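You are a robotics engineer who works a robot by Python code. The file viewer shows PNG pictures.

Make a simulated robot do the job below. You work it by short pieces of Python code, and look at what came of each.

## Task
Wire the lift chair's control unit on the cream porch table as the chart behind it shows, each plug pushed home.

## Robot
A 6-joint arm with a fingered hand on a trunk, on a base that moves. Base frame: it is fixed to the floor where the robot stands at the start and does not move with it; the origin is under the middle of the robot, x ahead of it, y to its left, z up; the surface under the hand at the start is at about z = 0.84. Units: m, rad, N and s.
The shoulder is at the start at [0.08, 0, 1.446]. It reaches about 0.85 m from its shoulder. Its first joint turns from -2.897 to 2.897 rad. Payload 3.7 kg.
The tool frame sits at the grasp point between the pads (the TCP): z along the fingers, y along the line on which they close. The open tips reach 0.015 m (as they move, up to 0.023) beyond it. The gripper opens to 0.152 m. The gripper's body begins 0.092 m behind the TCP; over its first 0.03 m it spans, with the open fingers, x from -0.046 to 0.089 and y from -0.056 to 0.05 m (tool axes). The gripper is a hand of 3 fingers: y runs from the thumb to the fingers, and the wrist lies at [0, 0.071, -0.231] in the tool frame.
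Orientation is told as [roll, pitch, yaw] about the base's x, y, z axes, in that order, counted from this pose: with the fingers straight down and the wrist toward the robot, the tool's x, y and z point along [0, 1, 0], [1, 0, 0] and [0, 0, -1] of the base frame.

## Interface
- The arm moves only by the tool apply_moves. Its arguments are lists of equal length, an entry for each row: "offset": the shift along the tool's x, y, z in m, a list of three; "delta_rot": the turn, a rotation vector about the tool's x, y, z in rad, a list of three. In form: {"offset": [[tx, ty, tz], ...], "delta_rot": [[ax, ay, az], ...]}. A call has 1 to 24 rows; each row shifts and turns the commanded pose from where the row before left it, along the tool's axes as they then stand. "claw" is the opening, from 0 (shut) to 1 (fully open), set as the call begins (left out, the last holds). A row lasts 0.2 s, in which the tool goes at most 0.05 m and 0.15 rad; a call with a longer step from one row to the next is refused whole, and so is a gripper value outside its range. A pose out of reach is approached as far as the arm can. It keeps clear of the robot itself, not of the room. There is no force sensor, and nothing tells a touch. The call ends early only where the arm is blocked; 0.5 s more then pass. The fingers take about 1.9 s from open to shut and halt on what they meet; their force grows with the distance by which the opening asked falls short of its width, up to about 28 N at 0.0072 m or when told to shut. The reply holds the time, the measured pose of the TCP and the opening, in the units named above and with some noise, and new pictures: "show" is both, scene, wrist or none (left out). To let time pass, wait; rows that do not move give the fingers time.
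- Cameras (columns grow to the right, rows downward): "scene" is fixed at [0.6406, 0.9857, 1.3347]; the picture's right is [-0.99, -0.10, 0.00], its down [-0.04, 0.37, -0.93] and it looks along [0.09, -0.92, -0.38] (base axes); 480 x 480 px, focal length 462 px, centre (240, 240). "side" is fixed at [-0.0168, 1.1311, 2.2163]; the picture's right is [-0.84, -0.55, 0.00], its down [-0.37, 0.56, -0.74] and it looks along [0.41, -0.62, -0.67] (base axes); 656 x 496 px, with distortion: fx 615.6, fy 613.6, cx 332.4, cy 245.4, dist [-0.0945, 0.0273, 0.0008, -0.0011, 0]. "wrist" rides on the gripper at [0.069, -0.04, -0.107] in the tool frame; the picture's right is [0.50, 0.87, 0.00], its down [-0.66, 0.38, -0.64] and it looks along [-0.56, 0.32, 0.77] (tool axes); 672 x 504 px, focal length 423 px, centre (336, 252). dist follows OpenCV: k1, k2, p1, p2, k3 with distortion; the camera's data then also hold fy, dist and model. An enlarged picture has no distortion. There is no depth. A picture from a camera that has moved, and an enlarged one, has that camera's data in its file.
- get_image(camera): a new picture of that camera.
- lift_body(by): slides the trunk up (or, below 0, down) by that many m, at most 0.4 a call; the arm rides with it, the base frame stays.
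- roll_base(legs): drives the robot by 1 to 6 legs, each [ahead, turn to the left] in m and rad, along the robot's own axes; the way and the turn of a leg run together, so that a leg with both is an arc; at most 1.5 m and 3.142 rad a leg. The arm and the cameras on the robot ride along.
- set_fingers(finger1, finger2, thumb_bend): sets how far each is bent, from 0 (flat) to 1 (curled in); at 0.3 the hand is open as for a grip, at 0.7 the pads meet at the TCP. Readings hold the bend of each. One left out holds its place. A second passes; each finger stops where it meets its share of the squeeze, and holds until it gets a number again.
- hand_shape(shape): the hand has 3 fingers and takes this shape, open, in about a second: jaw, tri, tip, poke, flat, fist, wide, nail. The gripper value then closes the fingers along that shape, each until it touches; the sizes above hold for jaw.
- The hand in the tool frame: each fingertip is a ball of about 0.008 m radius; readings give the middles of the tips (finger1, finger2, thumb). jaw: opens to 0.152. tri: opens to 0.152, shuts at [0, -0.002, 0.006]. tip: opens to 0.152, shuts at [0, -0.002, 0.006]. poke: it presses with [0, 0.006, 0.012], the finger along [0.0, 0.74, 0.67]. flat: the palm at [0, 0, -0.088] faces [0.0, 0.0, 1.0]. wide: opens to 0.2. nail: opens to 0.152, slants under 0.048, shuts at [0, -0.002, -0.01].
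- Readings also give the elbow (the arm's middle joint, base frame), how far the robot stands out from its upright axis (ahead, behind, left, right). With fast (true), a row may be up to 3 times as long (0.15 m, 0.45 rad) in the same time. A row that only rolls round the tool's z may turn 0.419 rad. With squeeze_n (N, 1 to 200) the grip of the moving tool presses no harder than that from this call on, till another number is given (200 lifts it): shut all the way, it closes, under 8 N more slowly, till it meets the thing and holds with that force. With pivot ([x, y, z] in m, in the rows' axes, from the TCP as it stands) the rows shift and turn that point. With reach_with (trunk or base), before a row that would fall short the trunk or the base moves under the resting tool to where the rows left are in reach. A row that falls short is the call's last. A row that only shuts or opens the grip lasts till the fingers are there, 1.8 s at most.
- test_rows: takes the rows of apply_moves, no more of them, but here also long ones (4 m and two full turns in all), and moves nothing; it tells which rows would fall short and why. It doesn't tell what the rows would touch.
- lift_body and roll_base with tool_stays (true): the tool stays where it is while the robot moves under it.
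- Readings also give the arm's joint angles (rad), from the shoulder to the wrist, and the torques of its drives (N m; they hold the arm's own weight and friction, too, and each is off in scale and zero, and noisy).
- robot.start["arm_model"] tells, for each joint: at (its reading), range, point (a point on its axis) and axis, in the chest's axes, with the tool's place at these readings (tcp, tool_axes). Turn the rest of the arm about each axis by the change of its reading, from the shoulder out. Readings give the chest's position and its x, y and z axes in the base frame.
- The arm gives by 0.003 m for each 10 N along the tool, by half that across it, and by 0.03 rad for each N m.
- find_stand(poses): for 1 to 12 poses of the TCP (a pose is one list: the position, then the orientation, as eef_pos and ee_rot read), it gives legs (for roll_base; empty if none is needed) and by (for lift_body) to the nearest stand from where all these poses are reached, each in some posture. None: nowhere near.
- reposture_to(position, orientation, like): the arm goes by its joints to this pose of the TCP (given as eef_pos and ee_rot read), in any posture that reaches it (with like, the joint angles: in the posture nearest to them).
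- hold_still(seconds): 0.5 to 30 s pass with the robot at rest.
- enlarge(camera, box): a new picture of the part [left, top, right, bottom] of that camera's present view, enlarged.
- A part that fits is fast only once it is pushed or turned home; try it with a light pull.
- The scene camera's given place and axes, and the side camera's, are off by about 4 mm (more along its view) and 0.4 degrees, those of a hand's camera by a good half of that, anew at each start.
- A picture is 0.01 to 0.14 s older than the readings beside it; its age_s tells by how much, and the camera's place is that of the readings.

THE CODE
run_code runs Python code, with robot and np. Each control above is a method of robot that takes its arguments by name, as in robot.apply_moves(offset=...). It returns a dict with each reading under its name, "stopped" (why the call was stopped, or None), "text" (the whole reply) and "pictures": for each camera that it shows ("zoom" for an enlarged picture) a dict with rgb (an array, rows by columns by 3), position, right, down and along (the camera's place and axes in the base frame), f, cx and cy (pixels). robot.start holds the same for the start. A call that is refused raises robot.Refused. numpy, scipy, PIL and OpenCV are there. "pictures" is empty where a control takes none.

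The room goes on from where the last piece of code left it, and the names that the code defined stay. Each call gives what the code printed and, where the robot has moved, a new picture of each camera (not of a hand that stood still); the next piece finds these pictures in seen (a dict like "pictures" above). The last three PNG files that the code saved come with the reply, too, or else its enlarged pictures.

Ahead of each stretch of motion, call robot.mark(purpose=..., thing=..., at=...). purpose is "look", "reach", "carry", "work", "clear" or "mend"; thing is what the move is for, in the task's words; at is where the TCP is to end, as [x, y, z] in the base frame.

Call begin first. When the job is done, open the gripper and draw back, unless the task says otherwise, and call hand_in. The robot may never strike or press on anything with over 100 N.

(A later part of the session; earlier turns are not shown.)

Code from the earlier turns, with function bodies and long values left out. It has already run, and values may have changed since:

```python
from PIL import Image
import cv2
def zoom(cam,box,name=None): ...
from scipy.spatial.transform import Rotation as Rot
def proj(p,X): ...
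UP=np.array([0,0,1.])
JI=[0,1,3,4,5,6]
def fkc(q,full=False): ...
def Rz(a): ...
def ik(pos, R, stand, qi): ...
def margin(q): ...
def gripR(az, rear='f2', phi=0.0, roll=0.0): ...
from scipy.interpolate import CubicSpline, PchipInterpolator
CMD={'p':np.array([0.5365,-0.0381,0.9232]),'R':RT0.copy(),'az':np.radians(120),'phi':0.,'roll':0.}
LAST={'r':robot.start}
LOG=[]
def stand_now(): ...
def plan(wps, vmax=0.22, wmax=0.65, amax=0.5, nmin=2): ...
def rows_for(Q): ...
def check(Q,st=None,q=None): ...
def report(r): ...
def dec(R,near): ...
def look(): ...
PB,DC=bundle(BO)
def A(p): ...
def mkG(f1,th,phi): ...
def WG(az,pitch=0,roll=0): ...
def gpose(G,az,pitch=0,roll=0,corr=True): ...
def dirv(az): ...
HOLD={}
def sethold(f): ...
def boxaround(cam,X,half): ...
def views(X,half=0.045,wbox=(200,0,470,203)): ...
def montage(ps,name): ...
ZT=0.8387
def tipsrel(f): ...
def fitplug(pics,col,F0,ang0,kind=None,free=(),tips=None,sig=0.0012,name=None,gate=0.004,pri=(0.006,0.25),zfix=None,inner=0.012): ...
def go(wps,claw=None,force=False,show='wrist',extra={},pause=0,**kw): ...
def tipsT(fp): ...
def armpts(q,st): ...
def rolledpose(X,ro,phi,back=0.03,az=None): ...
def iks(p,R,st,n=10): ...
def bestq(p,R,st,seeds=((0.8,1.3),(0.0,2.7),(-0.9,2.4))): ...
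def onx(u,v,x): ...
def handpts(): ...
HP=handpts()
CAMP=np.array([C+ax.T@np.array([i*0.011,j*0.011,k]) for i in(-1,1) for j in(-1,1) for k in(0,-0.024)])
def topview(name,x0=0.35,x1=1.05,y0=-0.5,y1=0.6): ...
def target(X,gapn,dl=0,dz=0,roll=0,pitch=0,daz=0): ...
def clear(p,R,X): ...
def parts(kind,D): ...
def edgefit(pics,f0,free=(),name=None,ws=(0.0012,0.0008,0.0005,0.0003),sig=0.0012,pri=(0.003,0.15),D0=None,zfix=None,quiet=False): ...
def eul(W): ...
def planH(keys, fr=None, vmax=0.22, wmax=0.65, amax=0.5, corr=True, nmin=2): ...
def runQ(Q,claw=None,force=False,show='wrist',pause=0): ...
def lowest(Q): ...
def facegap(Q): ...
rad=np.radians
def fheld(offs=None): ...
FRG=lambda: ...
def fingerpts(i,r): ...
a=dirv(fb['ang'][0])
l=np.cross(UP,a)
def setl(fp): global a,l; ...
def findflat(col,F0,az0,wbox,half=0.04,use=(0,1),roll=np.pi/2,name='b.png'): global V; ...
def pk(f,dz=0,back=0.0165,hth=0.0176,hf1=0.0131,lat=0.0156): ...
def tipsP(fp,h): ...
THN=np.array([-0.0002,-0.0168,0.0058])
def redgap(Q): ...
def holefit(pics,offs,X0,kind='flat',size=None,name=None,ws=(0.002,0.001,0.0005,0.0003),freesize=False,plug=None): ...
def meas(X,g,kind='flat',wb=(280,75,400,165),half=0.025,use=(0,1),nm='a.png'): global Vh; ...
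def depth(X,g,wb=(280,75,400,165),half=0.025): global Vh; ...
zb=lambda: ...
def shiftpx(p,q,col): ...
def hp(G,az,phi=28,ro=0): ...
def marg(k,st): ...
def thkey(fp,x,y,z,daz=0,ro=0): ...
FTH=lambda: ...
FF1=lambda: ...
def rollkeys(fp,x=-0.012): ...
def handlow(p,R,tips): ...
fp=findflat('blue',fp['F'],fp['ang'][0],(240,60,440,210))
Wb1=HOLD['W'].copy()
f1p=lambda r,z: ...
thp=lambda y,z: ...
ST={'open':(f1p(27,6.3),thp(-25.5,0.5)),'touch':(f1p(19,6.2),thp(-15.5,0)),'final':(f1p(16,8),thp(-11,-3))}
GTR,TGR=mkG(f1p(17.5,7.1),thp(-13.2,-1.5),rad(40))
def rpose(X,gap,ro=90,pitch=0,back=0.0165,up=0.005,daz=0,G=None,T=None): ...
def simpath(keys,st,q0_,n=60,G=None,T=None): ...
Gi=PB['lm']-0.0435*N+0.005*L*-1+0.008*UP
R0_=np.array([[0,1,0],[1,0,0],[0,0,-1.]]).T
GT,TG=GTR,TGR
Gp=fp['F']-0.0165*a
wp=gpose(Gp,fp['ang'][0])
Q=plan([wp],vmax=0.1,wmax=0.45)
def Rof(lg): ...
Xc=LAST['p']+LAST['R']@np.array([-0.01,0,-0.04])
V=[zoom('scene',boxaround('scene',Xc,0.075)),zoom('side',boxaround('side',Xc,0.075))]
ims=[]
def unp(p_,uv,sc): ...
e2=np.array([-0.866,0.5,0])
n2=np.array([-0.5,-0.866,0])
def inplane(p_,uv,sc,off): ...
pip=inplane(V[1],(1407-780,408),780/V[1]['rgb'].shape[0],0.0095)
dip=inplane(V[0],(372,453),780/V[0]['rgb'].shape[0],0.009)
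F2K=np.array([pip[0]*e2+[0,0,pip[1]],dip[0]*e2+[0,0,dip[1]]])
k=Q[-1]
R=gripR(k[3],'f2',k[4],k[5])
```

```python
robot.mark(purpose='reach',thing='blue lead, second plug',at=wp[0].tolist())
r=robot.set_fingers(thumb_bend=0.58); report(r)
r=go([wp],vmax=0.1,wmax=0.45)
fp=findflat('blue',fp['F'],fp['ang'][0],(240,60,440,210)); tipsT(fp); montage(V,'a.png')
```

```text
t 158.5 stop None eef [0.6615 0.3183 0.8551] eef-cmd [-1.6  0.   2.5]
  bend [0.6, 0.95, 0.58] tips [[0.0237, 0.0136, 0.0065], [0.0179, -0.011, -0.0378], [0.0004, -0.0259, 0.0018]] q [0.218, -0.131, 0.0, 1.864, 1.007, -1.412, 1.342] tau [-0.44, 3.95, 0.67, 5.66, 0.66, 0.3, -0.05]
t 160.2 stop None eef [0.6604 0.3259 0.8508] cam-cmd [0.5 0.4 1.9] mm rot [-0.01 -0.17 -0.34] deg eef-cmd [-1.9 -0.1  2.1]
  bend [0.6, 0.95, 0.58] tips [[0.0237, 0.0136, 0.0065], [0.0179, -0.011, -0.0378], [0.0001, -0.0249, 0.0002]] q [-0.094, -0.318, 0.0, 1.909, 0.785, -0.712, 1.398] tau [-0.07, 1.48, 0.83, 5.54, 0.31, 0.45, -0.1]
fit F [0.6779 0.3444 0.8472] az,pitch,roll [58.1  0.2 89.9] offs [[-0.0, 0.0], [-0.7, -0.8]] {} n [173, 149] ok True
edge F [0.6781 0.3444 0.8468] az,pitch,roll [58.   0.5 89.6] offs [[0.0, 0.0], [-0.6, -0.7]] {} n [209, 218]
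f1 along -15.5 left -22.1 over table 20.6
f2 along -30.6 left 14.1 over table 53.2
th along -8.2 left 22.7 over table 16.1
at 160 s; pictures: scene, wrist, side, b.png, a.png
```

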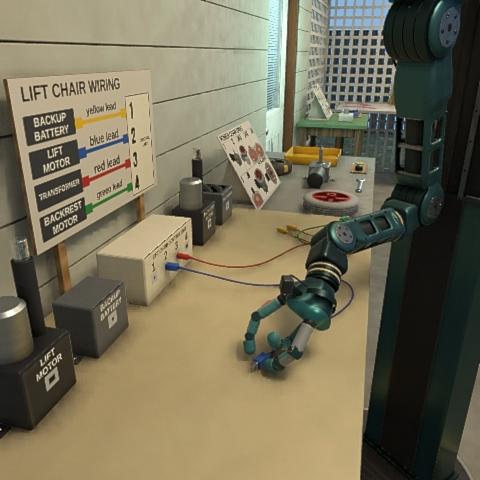

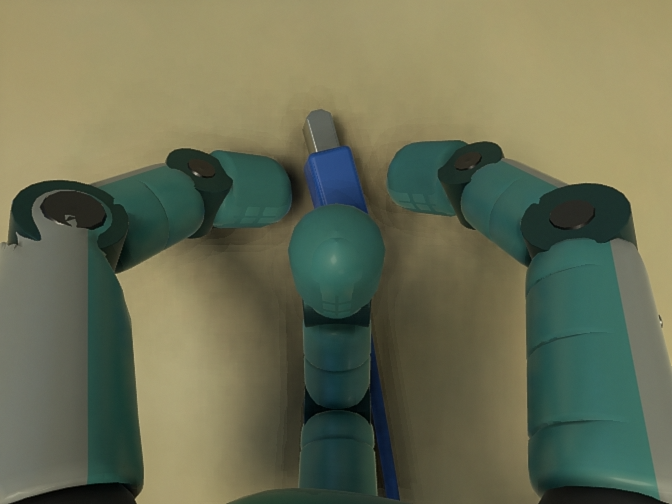

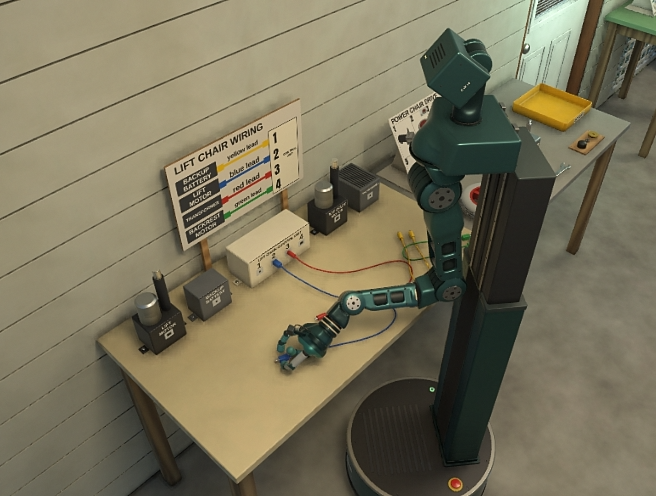

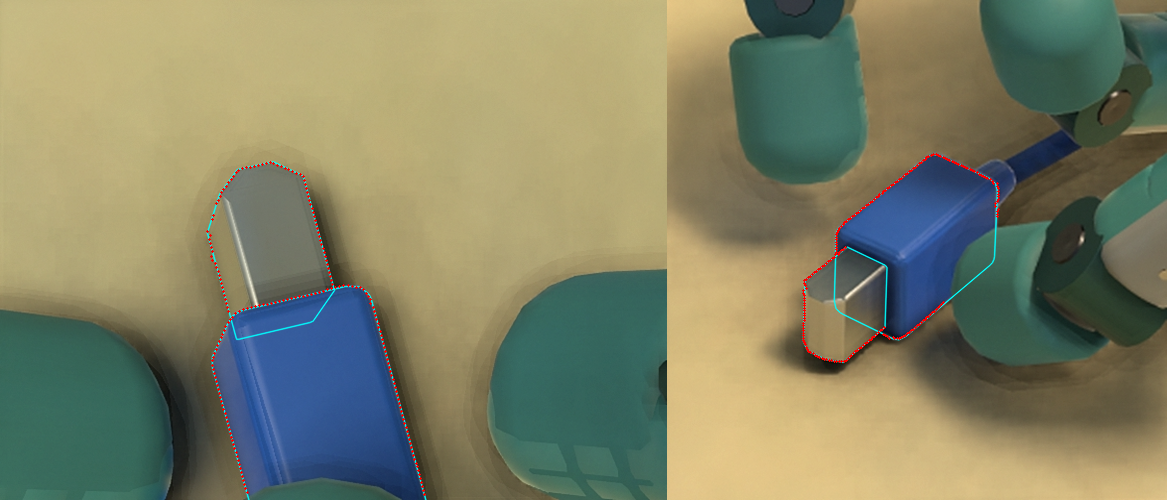

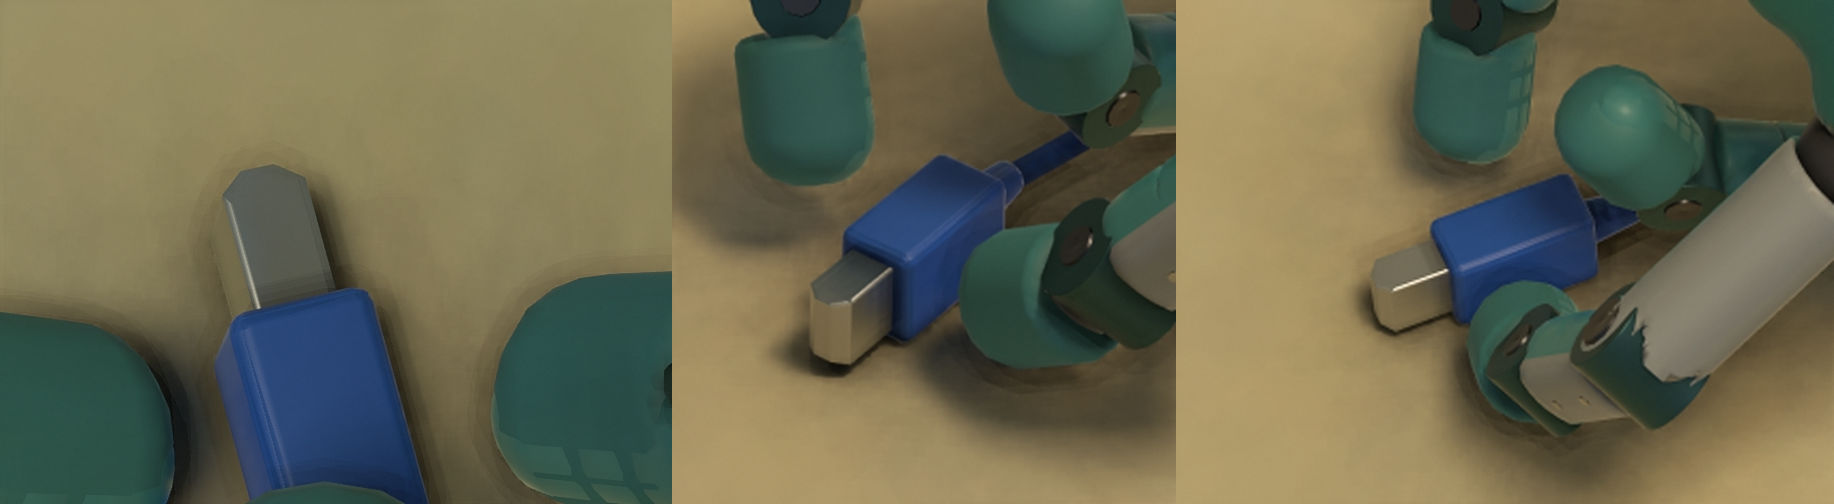

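```python
r=robot.set_fingers(finger1=0.69,thumb_bend=0.69); report(r); look()
V=views(fp['F']-0.012*a,half=0.04,wbox=(240,60,440,210)); montage(V,'a.png')
g=fitplug(V[:2],'blue',fp['F'],fp['ang'],pri=(0.004,np.array([0.2,0.2,0.2])),gate=0.005,inner=0.006)
g=edgefit(V[:2],g,name='b.png'); tipsT(fp); tipsrel(g)
```

```text
t 161.5 stop None eef [0.6605 0.3253 0.8506] eef-cmd [-1.8 -0.7  1.9]
  bend [0.61, 0.96, 0.76] tips [[0.0191, 0.0116, 0.0112], [0.0183, -0.0113, -0.039], [-0.0001, 0.0065, -0.0111]] q [-0.093, -0.318, 0.0, 1.911, 0.787, -0.716, 1.396] tau [-0.51, 0.32, 0.81, 5.26, 0.2, 0.25, 0.27]
cam-cmd [ 0.6 -0.2  2. ] rot [-0.03 -0.11 -0.25]
fit F [0.6717 0.3402 0.8472] az,pitch,roll [95.  -2.6 90.2] offs [[-0.0, -0.0], [-0.9, -0.5]] {} n [138, 234] ok True
edge F [0.6722 0.3405 0.8455] az,pitch,roll [97.   0.2 89.9] offs [[-0.0, 0.0], [-1.5, 0.3]] {} n [166, 187]
f1 along -14.1 left -19.9 over table 14.6
f2 along -31.3 left 14.0 over table 54.5
th along -34.5 left 1.4 over table 19.0
f1 [-20.3   7.8  13. ]
th [-22.8  12.3 -16.4]
at 162 s; pictures: scene, wrist, side, a.png, b.png
```

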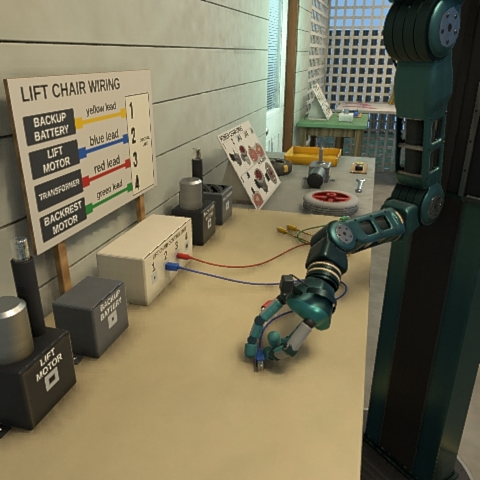

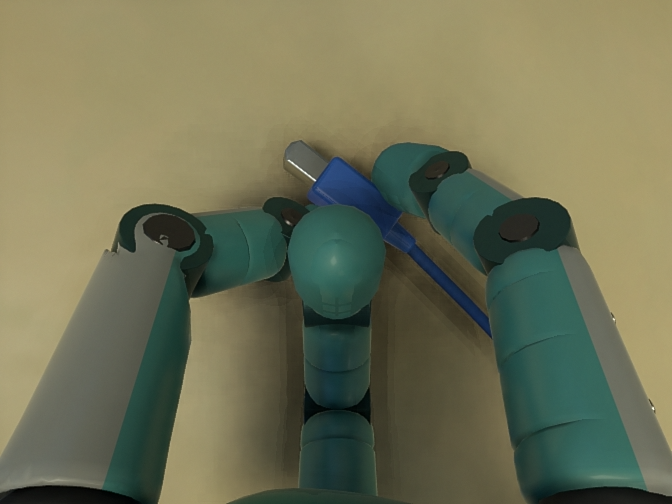

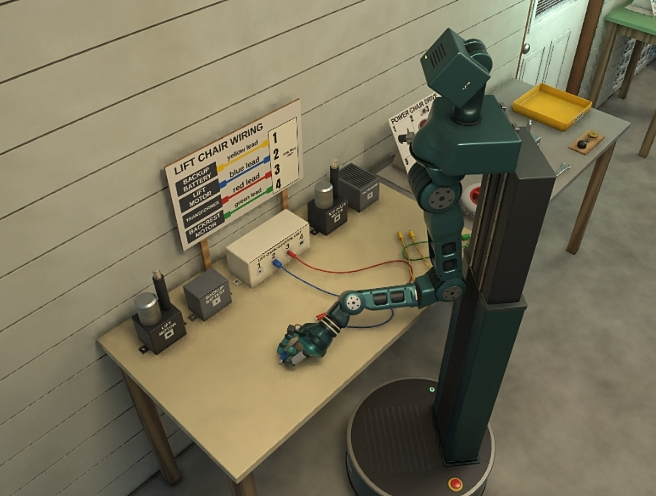

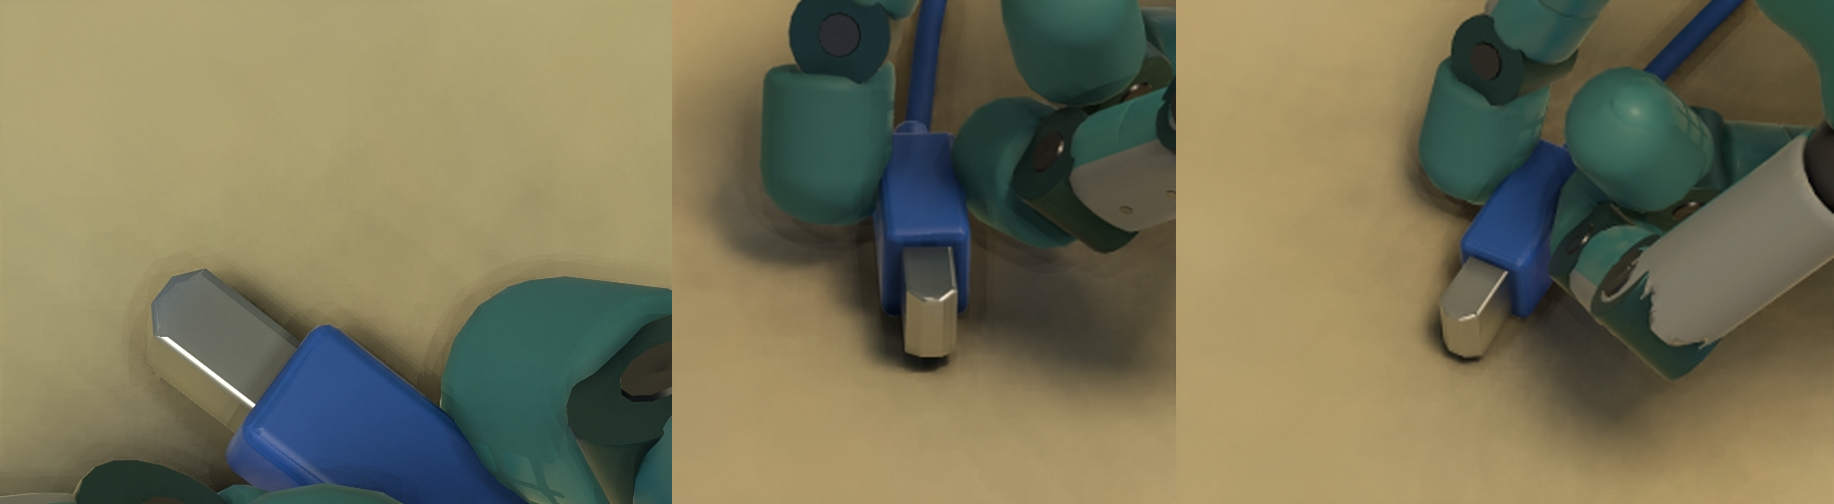

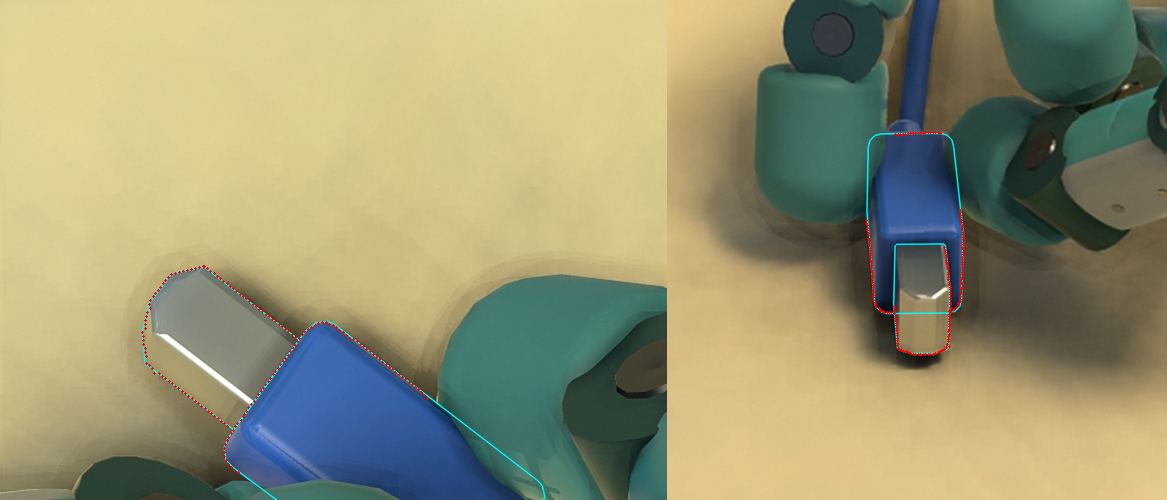

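```python
sethold(g); print(HOLD)
Xc=LAST['p']+LAST['R']@np.array([0,-0.02,-0.04])
V2=[zoom('scene',boxaround('scene',Xc,0.075)),zoom('side',boxaround('side',Xc,0.075))]
Image.fromarray(np.hstack([cv2.resize(i['rgb'],(int(i['rgb'].shape[1]*780/i['rgb'].shape[0]),780)) for i in V2])).save('a.png')
p,R=target(PB['lm'],-0.008,roll=rad(180))
inP=lambda X:((np.atleast_2d(X)-HOLD['F'])@HOLD['W']*1000).round(1)
print('cam',inP(CAMP)); print('wrist',inP([0,0.071,-0.231])); print('palm',inP(HP[HP[:,2]<-0.08]).max(0)); print('thumb pip guess',inP([0,-0.04,-0.04]),'dip',inP([0,-0.016,-0.012]))
```

```text
{'F': array([ 0.0055, -0.0096,  0.0144]), 'W': array([[ 0.0613,  0.6618,  0.7472],
       [-0.9595, -0.1671,  0.2268],
       [ 0.275 , -0.7308,  0.6247]]), 'kind': 'flat', 'pin': 0.013}
cam [[ 14.9 134.2 -32.7]
 [ 18.1 157.7 -35.9]
 [  2.1 133.5 -50.4]
 [  5.3 157.1 -53.7]
 [ -2.7 138.2 -20.1]
 [  0.5 161.8 -23.4]
 [-15.5 137.6 -37.9]
 [-12.3 161.1 -41.1]]
wrist [[-145.1  162.3 -139.1]]
palm [  9.2 125.2 -31.5]
thumb pip guess [[ 13.9  41.2 -45. ]] dip [[ -1.4  16.8 -22. ]]
at 162 s; pictures: a.png
```

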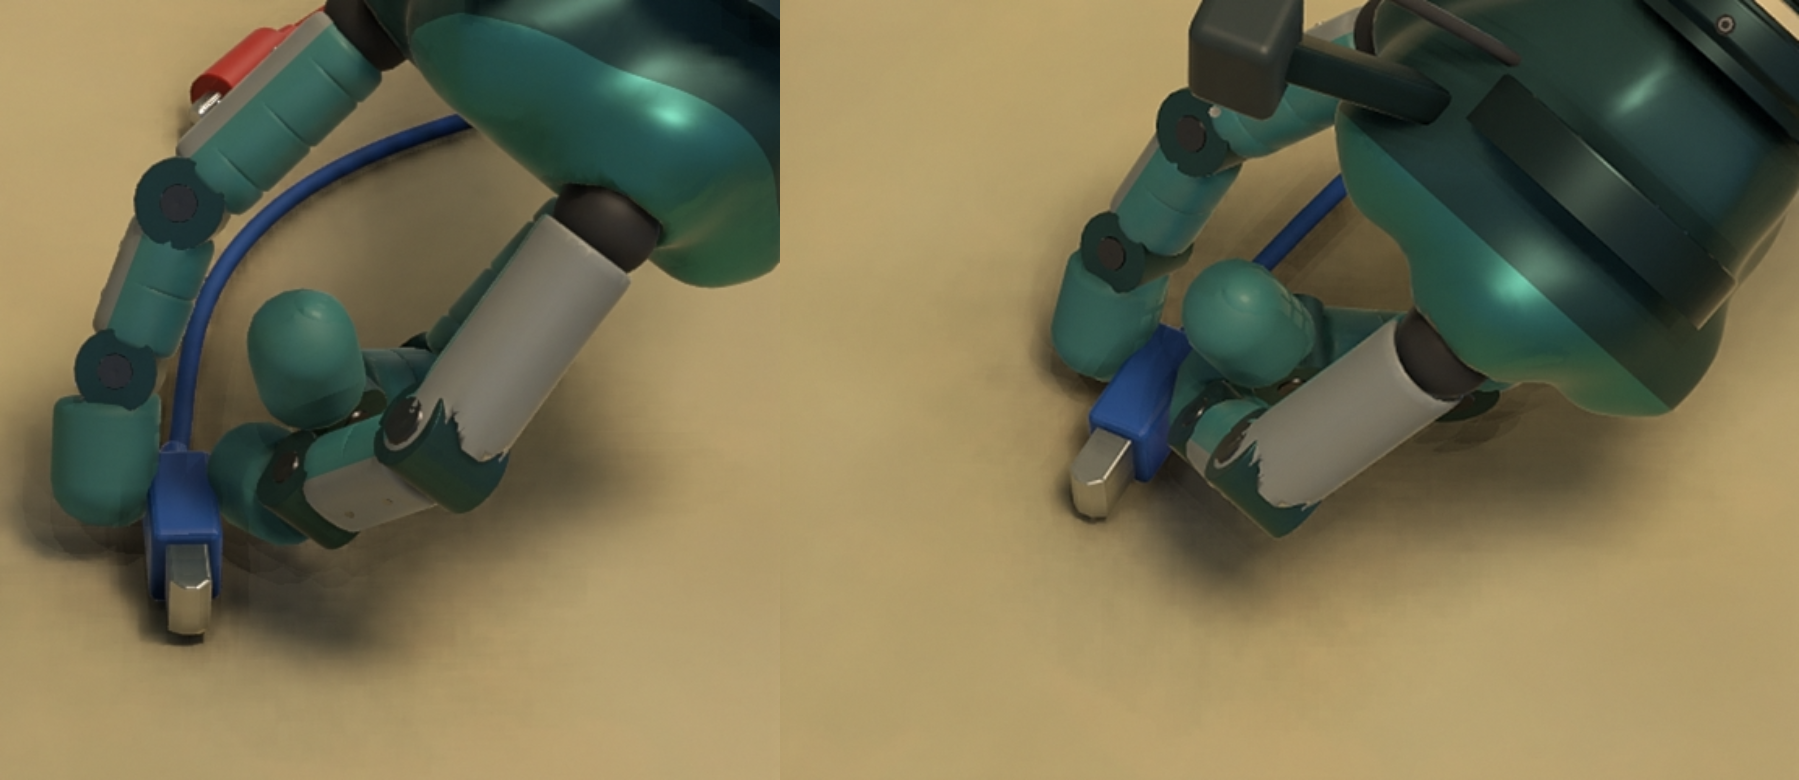

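```python
THL=np.array([0,-0.0217,0.0088]); F1L=f1p(7,4.6)      # loaded tips of the proven pinch
GTV,TGV=mkG(THL,F1L,rad(42))                          # reversed: finger 1 on the left
print('normal',TGV[:,1].round(3),'a',TGV[:,0].round(3))
inV=lambda X:((np.atleast_2d(X)-GTV)@TGV*1000).round(1)
for nm,X in (('th free',THN),('th loaded',THL),('f1 .60',f1p(27,6.3)),('f1 .62',f1p(23.5,6.1)),('f1 touch',f1p(18.5,6.2)),('f1 loaded',F1L),('f2 knuckle',F2K[0]),('f2 tip',[0.018,-0.011,-0.038]),('wrist',[0,0.071,-0.231])): print(nm,inV(X))
print('cam',inV(CAMP).min(0),inV(CAMP).max(0))
st=stand_now()
def show_iks(p,R,s): return [(q_[JI].round(2).tolist(),round(float(margin(q_)),2)) for q_ in iks(p,R,s,14)]
for k in ('lm','s4','bm'):
    p,R=rpose(PB[k],-0.008,87,G=GTV,T=TGV); print(k,show_iks(p,R,st),handlow(p,R,[F1L,None,THL]),clear(p,R,PB[k]))
for az in (0,30,58,80,97):
    R=WG(rad(az))@TGV.T; print('pick b2',az,show_iks(np.array([0.672,0.325,ZT+0.015])-R@GTV,R,st))
for X in ((0.466,-0.386),(0.437,-0.366)):
    R=WG(rad(-122))@TGV.T; print('pick green',show_iks(np.r_[X,ZT+0.015]-R@GTV,R,st))
```

```text
normal [ 0.231  0.96  -0.16 ] a [-0.697  0.278  0.661]
th free [[-0.5 -8.   2.5]]
th loaded [[  0.  -13.1  -0. ]]
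f1 .60 [[ -8.2  26.5 -12.6]]
f1 .62 [[ -6.7  24.1 -10.5]]
f1 touch [[-4.3 20.7 -7.7]]
f1 loaded [[-0.  13.1  0. ]]
f2 knuckle [[-0.3 25.4 58.2]]
f2 tip [[-40.5   8.8  22.6]]
wrist [[-132.6  114.2  179.7]]
cam [-156.1  -11.5   23.8] [-127.    17.6   55.1]
lm [([0.06, 0.56, 0.8, 0.24, -0.7, -0.06], 0.77)] {'fing': 7, 'palm': 28, 'f2': 71, 'cam': 40, 'wrist': 118, 'j7': 79} table 7.2 (pt [-0.01 -0.06 -0.04]) cam-face 148.5 hand-face 46.7
s4 [([1.39, 0.24, 1.32, 0.69, -1.57, -1.27], 0.44)] {'fing': 7, 'palm': 28, 'f2': 71, 'cam': 40, 'wrist': 118, 'j7': 79} table 7.1 (pt [-0.01 -0.06 -0.04]) cam-face 148.5 hand-face 46.7
bm [([1.7, 0.77, 0.39, 0.66, -1.43, -1.76], 0.35)] {'fing': 7, 'palm': 28, 'f2': 71, 'cam': 40, 'wrist': 118, 'j7': 79} table 7.1 (pt [-0.01 -0.06 -0.04]) cam-face 148.5 hand-face 46.7
pick b2 0 []
pick b2 30 [([-0.61, 0.06, 1.64, -0.95, -1.93, -0.48], 0.08)]
pick b2 58 [([-0.49, -0.17, 1.89, -0.91, -1.45, -0.85], 0.55)]
pick b2 80 [([-0.24, -0.27, 1.97, -0.65, -0.99, -1.32], 0.59)]
pick b2 97 [([0.01, -0.26, 1.97, -0.15, -0.77, -1.96], 0.6)]
pick green []
pick green []
at 162 s; pictures: none, as the robot has not moved
```

```python
nV=Wb1[:,2].copy(); GV0=(THL+F1L)/2
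def mkV(phi,n=nV,G=GV0): return mkG(G-0.013*n,G+0.013*n,rad(phi))
GTV,TGV=mkV(42)
for nm,X in (('th free',THN),('th loaded',THL),('f1 .60',f1p(27,6.3)),('f1 .62',f1p(23.5,6.1)),('f1 touch',f1p(18.5,6.2)),('f1 loaded',F1L),('f2 knuckle',F2K[0]),('f2 tip',[0.018,-0.011,-0.038]),('wrist',[0,0.071,-0.231])): print(nm,inV(X))
for cz in (1.37,1.42,1.47):
  for az in (-122,-110,-100,-90):
    R=WG(rad(az),0,rad(-10))@TGV.T; print(cz,az,[show_iks(np.r_[X,ZT+0.015]-R@GTV,R,st[:3]+(cz,)) for X in ((0.466,-0.386),(0.437,-0.366))])
for az in (65,80,97):
    R=WG(rad(az),0,rad(-8))@TGV.T; Gp_=np.array([0.672,0.325,ZT+0.015]); qs=iks(Gp_-R@GTV,R,st,14)
    o,low=simpath([(Gp_,az,0,-8),(Gp_+[0.005,0.003,0.035],az-4,0,-5),(Gi,-10,0,87)],st,qs[0],G=GTV,T=TGV)
    print(az,'maxjump',np.abs(np.diff(o[:,:6],axis=0)).max().round(2),'err',o[:,6].max().round(4),'j6',o[:,4].min().round(2),o[:,4].max().round(2),'end',o[-1,:6].round(2),'low',low.min(0).round(3))
```

```text
th free [[-1.4 -8.1  1.6]]
th loaded [[ -1.3 -13.   -1.5]]
f1 .60 [[-5.1 28.4 -9.7]]
f1 .62 [[-3.9 25.7 -7.8]]
f1 touch [[-1.9 21.7 -5.4]]
f1 loaded [[ 1.3 13.   1.5]]
f2 knuckle [[ 0.6 18.7 60.7]]
f2 tip [[-40.   10.4  22.7]]
wrist [[-125.5  106.9  189. ]]
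1.37 -122 [[], []]
1.37 -110 [[], []]
1.37 -100 [[([1.68, 0.31, 1.27, -0.97, -1.92, -0.34], 0.08)], [([1.72, 0.2, 1.42, -0.99, -1.92, -0.4], 0.09)]]
1.37 -90 [[([1.69, 0.2, 1.42, -1.01, -1.8, -0.48], 0.21)], [([1.73, 0.1, 1.55, -1.02, -1.78, -0.54], 0.23)]]
1.42 -122 [[], [([1.74, 0.53, 0.7, -0.74, -1.94, 0.16], 0.07)]]
1.42 -110 [[([1.69, 0.49, 0.76, -0.83, -1.85, 0.04], 0.15)], [([1.72, 0.35, 1.0, -0.87, -1.9, -0.07], 0.11)]]
1.42 -100 [[([1.68, 0.35, 1.0, -0.92, -1.79, -0.15], 0.21)], [([1.72, 0.23, 1.18, -0.94, -1.8, -0.23], 0.21)]]
1.42 -90 [[([1.69, 0.23, 1.18, -0.98, -1.68, -0.31], 0.32)], [([1.73, 0.13, 1.33, -0.99, -1.67, -0.37], 0.34)]]
1.47 -122 [[], []]
1.47 -110 [[], [([1.72, 0.49, 0.54, -0.81, -1.68, 0.18], 0.33)]]
1.47 -100 [[([1.68, 0.49, 0.54, -0.89, -1.59, 0.1], 0.41)], [([1.72, 0.32, 0.85, -0.91, -1.65, -0.02], 0.36)]]
1.47 -90 [[([1.69, 0.31, 0.85, -0.97, -1.54, -0.1], 0.46)], [([1.73, 0.19, 1.04, -0.98, -1.55, -0.18], 0.46)]]
65 maxjump 0.11 err 0.0 j6 -1.75 -0.75 end [ 0.05  0.48  0.95  0.36 -0.75 -0.02] low [0.189 0.166 0.173]
80 maxjump 0.11 err 0.0 j6 -1.68 -0.75 end [ 0.05  0.48  0.95  0.36 -0.75 -0.02] low [0.189 0.168 0.173]
97 maxjump 0.11 err 0.0 j6 -1.63 -0.75 end [ 0.05  0.48  0.95  0.36 -0.75 -0.02] low [0.19  0.169 0.173]
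at 162 s; pictures: none, as the robot has not moved
```

```python
robot.mark(purpose='mend',thing='blue lead, second plug: let go to grip anew',at=CMD['p'].tolist())
r=robot.set_fingers(finger1=0.59,thumb_bend=0.57); report(r); look()
V=views(fp['F']-0.012*a,half=0.04,wbox=(240,60,440,210)); montage(V,'a.png')
```

```text
t 162.7 stop None eef [0.6606 0.3284 0.8502] eef-cmd [-1.7  2.4  1.5]
  bend [0.59, 0.95, 0.57] tips [[0.0253, 0.0135, 0.0067], [0.0179, -0.0115, -0.038], [0.0, -0.0273, -0.0006]] q [-0.093, -0.318, 0.0, 1.909, 0.789, -0.716, 1.395] tau [-0.12, 2.12, 0.97, 6.28, 0.26, 0.6, -0.1]
cam-cmd [0.5 0.3 2.3] rot [-0.   -0.07 -0.22]
at 163 s; pictures: scene, wrist, side, a.png
```

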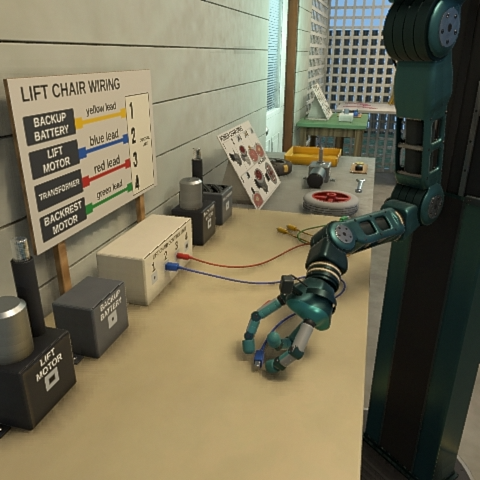

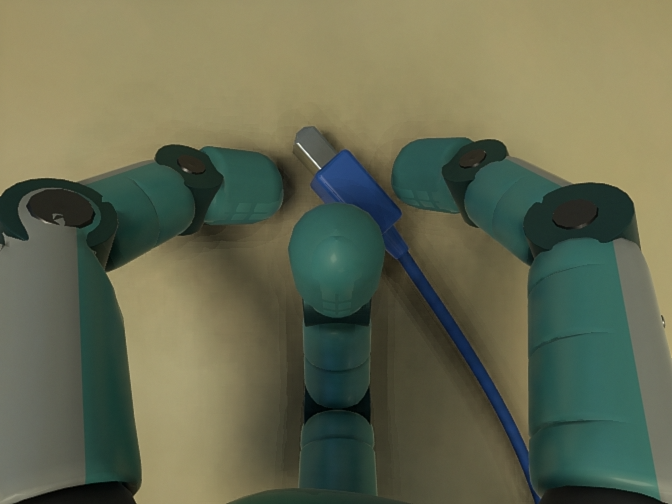

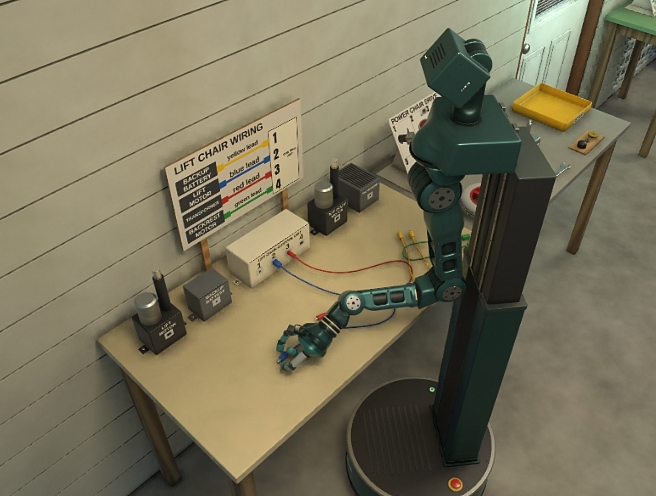

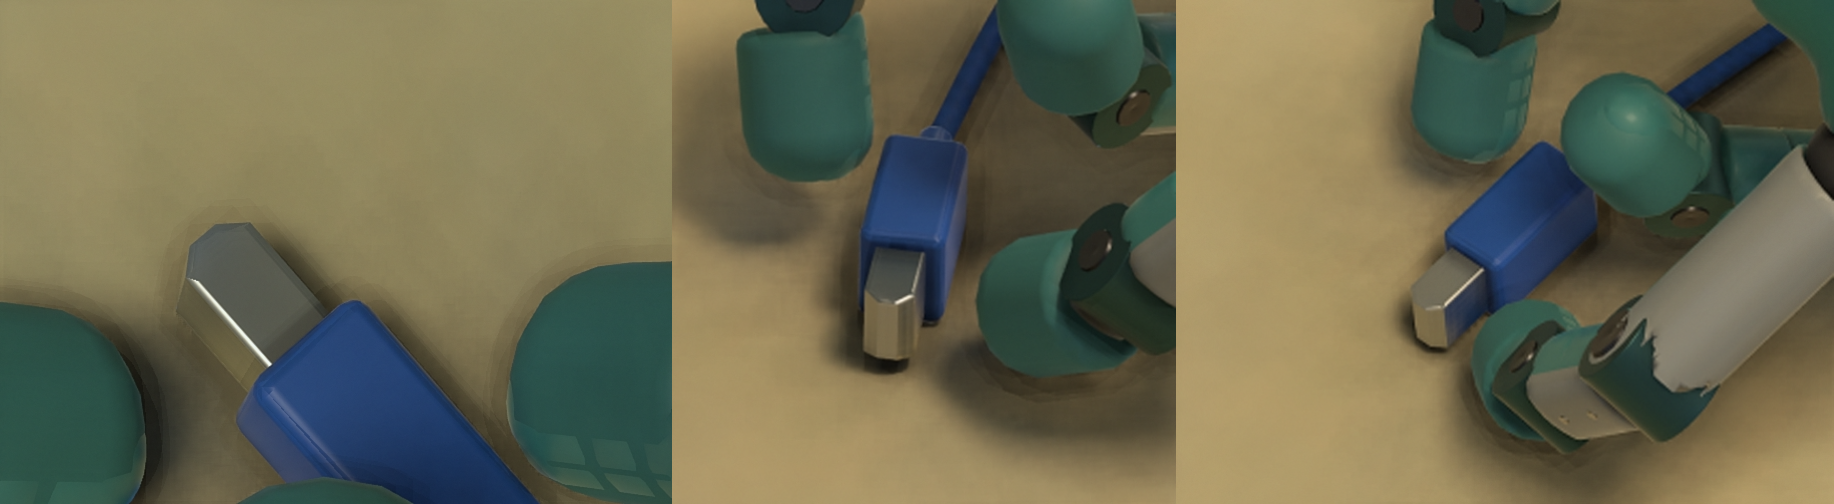

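```python
fp=findflat('blue',[0.675,0.3405],rad(84),(240,60,440,210)); setl(fp)
def pickV(fp,back=0.0180,hth=0.0170,lat=0.0172,ro=10,th=None,dz=0,corr=True,daz=0):
    th=np.array(LAST['r']['fingertips'][2] if th is None else th); a_=dirv(fp['ang'][0]); l_=np.cross(UP,a_)
    W=WG(fp['ang'][0]+rad(daz),0,rad(ro)); Pth=fp['F']-back*a_-lat*l_; Pth[2]=ZT+hth+dz
    return Pth-W@(TG.T@(th-GT)),W
def planJ(Gs,R1,q1,Tt,wmax=0.72,vmax=0.22,lag=(0.0,1.0),q0_=None):
    # orientation by joint interpolation, the point Tt along a smooth path through Gs=[(u,point)...]
    q0_=np.array(LAST['r']['joint angles']) if q0_ is None else q0_; st=stand_now(); q0_,_=ik(CMD['p'],CMD['R'],st,q0_)
    u=np.linspace(0,1,300); w=np.clip((u-lag[0])/(lag[1]-lag[0]),0,1)
    R_=Rot.from_matrix([Rz(st[2])@fkc(q0_+x*(q1-q0_))[1] for x in w])
    f=PchipInterpolator([0]+[k[0] for k in Gs],np.array([CMD['p']+CMD['R']@Tt]+[k[1] for k in Gs]),axis=0); P_=f(u)-R_.apply(Tt)
    tt=np.r_[0,np.cumsum(np.maximum(np.linalg.norm(np.diff(P_,axis=0),axis=1)/vmax,(R_[1:]*R_[:-1].inv()).magnitude()/wmax)+1e-9)]
    T0=tt[-1]; ta=min(0.45,T0); T=T0+ta; n=int(np.ceil(T/0.2)); t=np.linspace(0,T,2001); v=np.minimum(1,np.minimum(t,T-t)/ta); c=np.r_[0,np.cumsum((v[1:]+v[:-1])/2)]; c*=T0/c[-1]
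    uu=np.interp(np.interp(np.arange(1,n+1)/n*T,t,c),tt,u); Q=[]; az=CMD['az']
    for x in uu:
        R=Rz(st[2])@fkc(q0_+np.clip((x-lag[0])/(lag[1]-lag[0]),0,1)*(q1-q0_))[1]; e=dec(R,az); az=e[0]; Q.append(np.r_[f(x)-R@Tt,e])
    return np.array(Q)
G0=CMD['p']+CMD['R']@GTV
GT,TG=GTV,TGV
Gk,Wk=pickV(fp,th=THN,dz=0.025); R1=Wk@TG.T; qs=iks(Gk-R1@GT,R1,st,14); print(qs)
Q=planJ([(0.12,G0+[0,0,0.035]),(0.5,(G0+Gk)/2+[0,0,0.04]),(1,Gk)],R1,qs[0],GT,lag=(0.02,1))
print(check(Q)); print((lowest(Q)*1000).round()); print(((Q[:,2]-ZT)*1000).round())
off,rot=rows_for(Q); print(np.linalg.norm(rot,axis=1).round(3))
```

```text
fit F [0.6755 0.3417 0.8472] az,pitch,roll [85.1 -0.5 90.4] offs [[-0.0, 0.0], [-0.6, -0.8]] {} n [135, 195] ok True
edge F [0.6756 0.3418 0.8469] az,pitch,roll [84.9  0.2 89.5] offs [[0.0, 0.0], [-0.7, -0.9]] {} n [212, 254]
[array([-0.0137, -0.1387,  0.    ,  2.0581, -0.2239, -1.2689, -1.6307])]
{'n': 28, 'margin': 0.499, 'err': 0.0, 'jump': 0.16, 'q': array([-0.01, -0.14,  2.06, -0.22, -1.27, -1.63])}
[42. 47. 51. 50. 47. 42. 38. 33. 29. 25. 22. 19. 18. 17. 17. 18. 19. 16.
 13. 14. 17. 22. 29. 39. 47. 51. 53. 53.]
[18. 27. 38. 46. 50. 54. 58. 61. 64. 67. 69. 71. 73. 74. 74. 75. 75. 74.
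 73. 72. 71. 69. 66. 63. 60. 56. 53. 51.]
[0.009 0.096 0.142 0.144 0.144 0.144 0.144 0.144 0.144 0.144 0.144 0.144
 0.144 0.144 0.144 0.144 0.144 0.144 0.144 0.144 0.144 0.144 0.144 0.144
 0.144 0.142 0.096 0.032]
at 163 s; pictures: b.png
```

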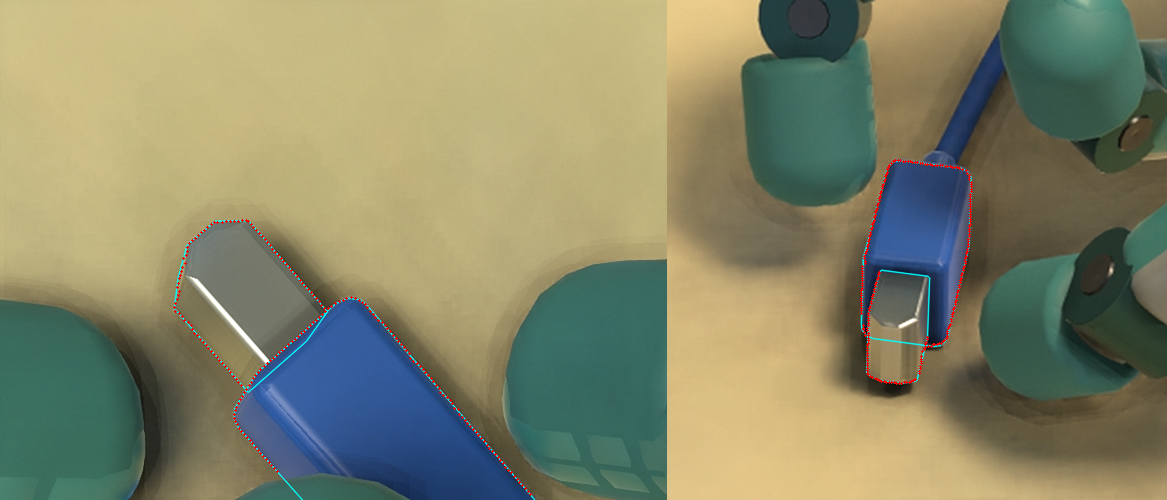

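```python
Q=planJ([(0.13,G0+[0,0,0.04]),(0.55,(G0+Gk)/2+[0,0,0.075]),(1,Gk)],R1,qs[0],GT,lag=(0.02,1))
print(check(Q)); print((lowest(Q)*1000).round()); assert lowest(Q).min()>0.035 and len(Q)<=29
robot.mark(purpose='mend',thing='blue lead, second plug: turn the hand for a new grip',at=Q[-1,:3].tolist())
k=len(Q)-24
r=runQ(Q[:k],show='none'); r=runQ(Q[k:],claw=0.115)
r=robot.set_fingers(finger1=0.61,finger2=1.0); report(r); look()
```

```text
{'n': 28, 'margin': 0.441, 'err': 0.0, 'jump': 0.16, 'q': array([-0.01, -0.14,  2.06, -0.22, -1.27, -1.63])}
[42. 46. 51. 53. 53. 52. 51. 50. 49. 48. 48. 48. 49. 50. 52. 54. 54. 50.
 46. 44. 45. 47. 50. 55. 58. 56. 54. 53.]
t 163.9 stop None eef [0.66   0.3254 0.8882] eef-cmd [-3.7 -0.5  1.1]
  bend [0.59, 0.95, 0.57] tips [[0.0253, 0.0135, 0.0067], [0.0179, -0.0115, -0.038], [0.0002, -0.0274, -0.0005]] q [-0.182, -0.361, 0.0, 2.021, 0.574, -0.747, 1.239] tau [-0.31, 1.38, 1.03, 6.18, 0.08, 0.61, -0.04]
t 164.6 stop None eef [0.6616 0.3266 0.8899] cam-cmd [-13.1   1.2   1.3] mm rot [ -79.5  -100.27  124.59] deg eef-cmd [-14.9   0.7  -0.2]
  bend [0.64, 0.66, 0.36] tips [[0.0166, 0.0102, 0.0061], [-0.0145, 0.008, 0.006], [-0.0001, -0.0639, 0.006]] q [-0.19, -0.367, 0.0, 2.023, 0.557, -0.745, 1.197] tau [0.13, 1.76, 1.09, 6.34, 0.15, 0.7, -0.09]
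t 166.0 stop None eef [0.6618 0.3267 0.8899] eef-cmd [-14.7   0.8  -0.2]
  bend [0.61, 0.92, 0.37] tips [[0.0223, 0.0134, 0.0056], [0.0192, -0.0108, -0.0304], [-0.0001, -0.0701, 0.0056]] q [-0.19, -0.367, 0.0, 2.023, 0.557, -0.745, 1.199] tau [-0.5, 0.98, 1.09, 6.14, 0.11, 0.74, -0.09]
cam-cmd [-13.    1.2   1.4] rot [ -79.47 -100.24  124.56]
at 166 s; pictures: scene, wrist, side
```

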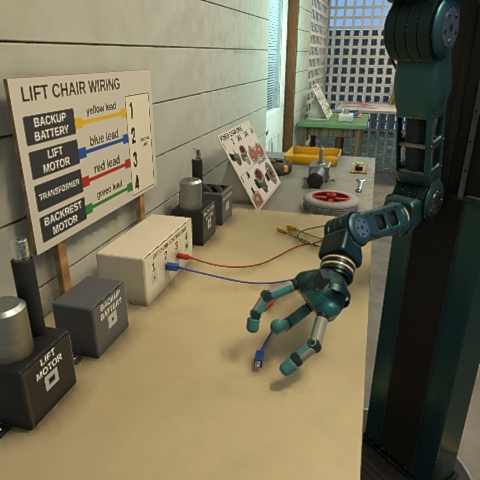

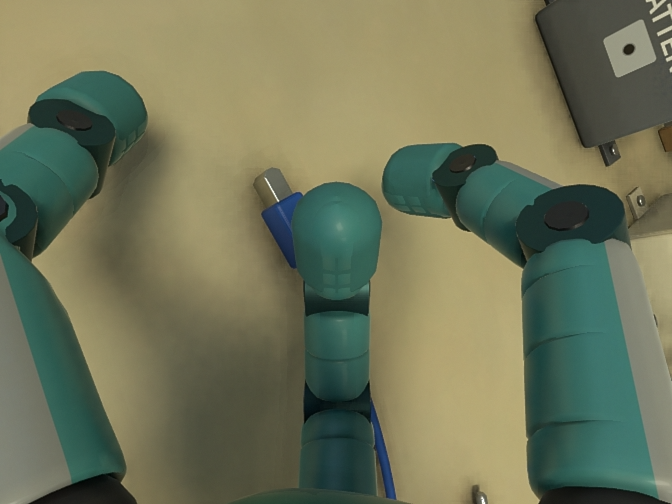

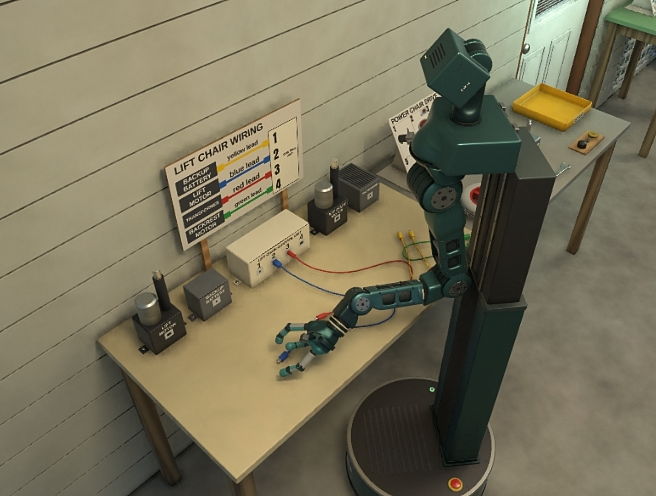

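```python
print(LOG[-2]['text']); print(LOG[-1]['text'])
```

```text
t: 164.6
eef_pos: [0.6616, 0.3266, 0.8899]
ee_rot: [0.984, -0.143, -1.013]
opening: 0.0777
shape: jaw
bend: [0.64, 0.66, 0.36]
fingertips: [[0.0166, 0.0102, 0.0061], [-0.0145, 0.008, 0.006], [-0.0001, -0.0639, 0.006]]
joint angles: [-0.19, -0.367, 0.0, 2.023, 0.557, -0.745, 1.197]
joint torques: [0.13, 1.76, 1.09, 6.34, 0.15, 0.7, -0.09]
elbow: [0.3519, -0.0217, 1.0394]
out of reach, approached as far as the arm can: row 1 (row 1: the arm would meet the robot's body; short by 0.005 m and 0.087 rad)
joints allow a turn about the tool's z of: [0.0, -4.887]
trunk travel left (down, up): [-0.732, 0.108]
robot x, y, heading: [0.3482, 0.0, 0.675]
stands out: [0.474, 0.268, 0.304, 0.304]
chest position: [0.352, -0.001, 1.3713]
chest axes: [[0.7818, 0.6235, 0.0001], [-0.6235, 0.7818, 0.0], [-0.0001, -0.0001, 1.0]]
t: 166.0
eef_pos: [0.6618, 0.3267, 0.8899]
ee_rot: [0.983, -0.143, -1.01]
opening: 0.0708
shape: fingers
bend: [0.61, 0.92, 0.37]
fingertips: [[0.0223, 0.0134, 0.0056], [0.0192, -0.0108, -0.0304], [-0.0001, -0.0701, 0.0056]]
joint angles: [-0.19, -0.367, 0.0, 2.023, 0.557, -0.745, 1.199]
joint torques: [-0.5, 0.98, 1.09, 6.14, 0.11, 0.74, -0.09]
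elbow: [0.3519, -0.0217, 1.0394]
trunk travel left (down, up): [-0.732, 0.108]
robot x, y, heading: [0.3482, 0.0, 0.675]
stands out: [0.476, 0.268, 0.304, 0.304]
chest position: [0.352, -0.0009, 1.3713]
chest axes: [[0.7818, 0.6235, 0.0], [-0.6235, 0.7818, 0.0], [0.0, 0.0, 1.0]]
at 166 s; pictures: none, as the robot has not moved
```

```python
def resync():
    e=dec(LAST['R'],CMD['az']); CMD.update(p=LAST['p'].copy(),az=e[0],phi=e[1],roll=e[2],R=gripR(e[0],'f2',e[1],e[2]))
resync()
def trows(Q):
    # test (thinned to 24 rows) without moving
    idx=np.unique(np.linspace(0,len(Q)-1,min(24,len(Q))).round().astype(int)); off,rot=rows_for(Q[idx]); return robot.test_rows(offset=off,delta_rot=rot)
def jpath(Q):
    st=stand_now(); q=np.array(LAST['r']['joint angles']); out=[]
    for k in Q:
        q,e=ik(k[:3],gripR(k[3],'f2',k[4],k[5]),st,q); out.append(q[JI])
    return np.array(out)
def runQ(Q,claw=None,force=False,show='wrist',pause=0):
    c=check(Q)
    if c['err']>0.002 and not force: raise RuntimeError(str(c))
    if pause: Q=np.vstack([np.tile(np.r_[CMD['p'],CMD['az'],CMD['phi'],CMD['roll']],(pause,1)),Q])
    for Qi in np.array_split(Q,int(np.ceil(len(Q)/24))):
        off,rot=rows_for(Qi); a_=dict(offset=off,delta_rot=rot,show=show)
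        if claw is not None: a_['claw']=claw; claw=None
        r=robot.apply_moves(**a_); k=Qi[-1]; CMD.update(p=k[:3].copy(),az=k[3],phi=k[4],roll=k[5],R=gripR(k[3],'f2',k[4],k[5]))
        if r['stopped'] or 'out of reach' in r['text']:
            report(r); look(); resync(); raise RuntimeError('SHORT '+r['text'])
    report(r); return r
def go(wps,claw=None,force=False,show='wrist',pause=0,**kw): return runQ(plan(wps,**kw),claw,force,show,pause)
G0=CMD['p']+CMD['R']@GT
Q=planJ([(0.15,G0+[0.025,0.02,0.02]),(0.5,(G0+Gk)/2+[0.03,0.025,0.055]),(1,Gk)],R1,qs[0],GT,lag=(0.03,1),wmax=0.74)
print(check(Q)); print((lowest(Q)*1000).round()); print(jpath(Q)[:,1].round(2)); t=trows(Q); print(t['text'])
```

```text
{'n': 25, 'margin': 0.488, 'err': 0.0, 'jump': 0.15, 'q': array([-0.01, -0.14,  2.06, -0.22, -1.27, -1.63])}
[59. 58. 55. 52. 50. 48. 46. 46. 47. 48. 50. 52. 54. 52. 47. 44. 43. 43.
 45. 49. 54. 58. 56. 54. 53.]
[-0.34 -0.32 -0.31 -0.3  -0.31 -0.31 -0.31 -0.31 -0.31 -0.31 -0.3  -0.29
 -0.29 -0.27 -0.26 -0.25 -0.24 -0.22 -0.21 -0.19 -0.18 -0.16 -0.15 -0.14
 -0.14]
every row is in reach
fingertips at the last pose, as now bent (base frame): [[0.653, 0.322, 0.876], [0.672, 0.289, 0.897], [0.734, 0.298, 0.863]]
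at 166 s; pictures: scene, wrist, side
```

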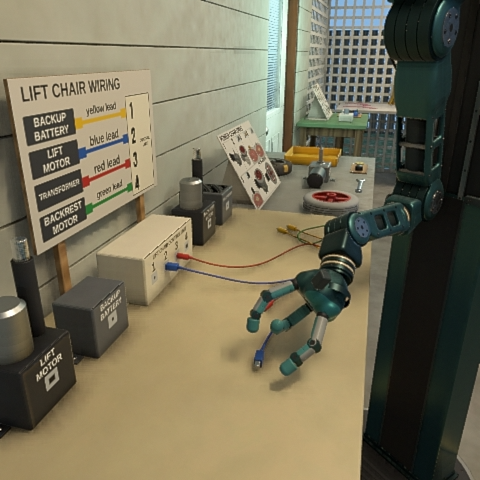

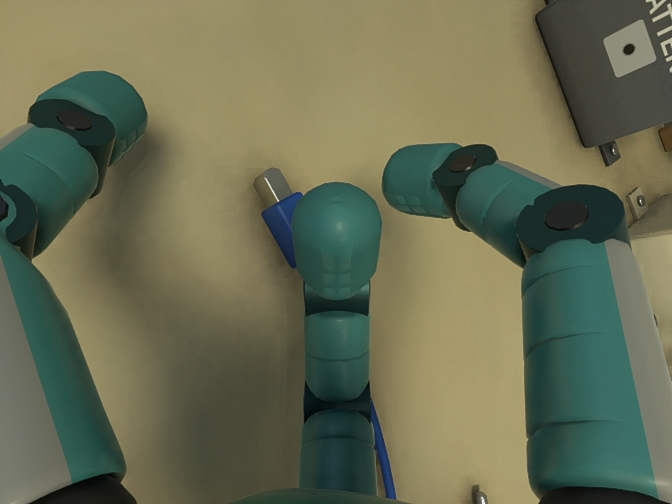

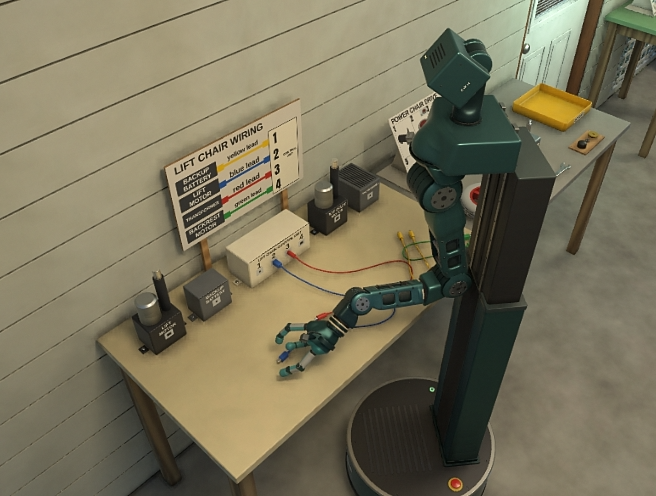

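```python
Q=np.delete(Q,-2,axis=0)
off,rot=rows_for(Q); print(len(Q),np.linalg.norm(rot,axis=1).max(),np.linalg.norm(rot,axis=1)[-3:])
assert np.linalg.norm(rot,axis=1).max()<0.15
robot.mark(purpose='mend',thing='blue lead, second plug: turn the hand for a new grip',at=Q[-1,:3].tolist())
r=runQ(Q,claw=0.115)
r=robot.set_fingers(finger1=0.61,finger2=1.0); report(r); look()
```

```text
24 0.1444708147930171 [0.1445 0.1415 0.1254]
t 171.2 stop None eef [0.676  0.3256 0.8877] cam-cmd [ 1.2 -1.4 -3.3] mm rot [ 0.1   0.34 -0.13] deg eef-cmd [-0.5 -0.3 -2.4]
  bend [0.66, 0.66, 0.65] tips [[0.0157, 0.009, 0.0059], [-0.0138, 0.0079, 0.0056], [-0.0005, -0.0174, 0.0053]] q [-0.021, -0.145, 0.0, 2.058, -0.225, -1.271, -1.62] tau [-0.3, 4.77, 1.41, 5.5, -0.29, 0.59, 0.17]
t 172.5 stop None eef [0.6761 0.3256 0.888 ] eef-cmd [-0.4 -0.3 -2.1]
  bend [0.61, 0.92, 0.65] tips [[0.0215, 0.0119, 0.0058], [0.0192, -0.0115, -0.0299], [-0.0005, -0.0174, 0.0053]] q [-0.019, -0.145, 0.0, 2.058, -0.223, -1.271, -1.616] tau [-0.37, 3.99, 0.95, 5.75, -0.16, 0.6, 0.19]
cam-cmd [ 1.7 -3.1 -2.1] rot [ 0.25  0.43 -0.35]
at 172 s; pictures: scene, wrist, side
```

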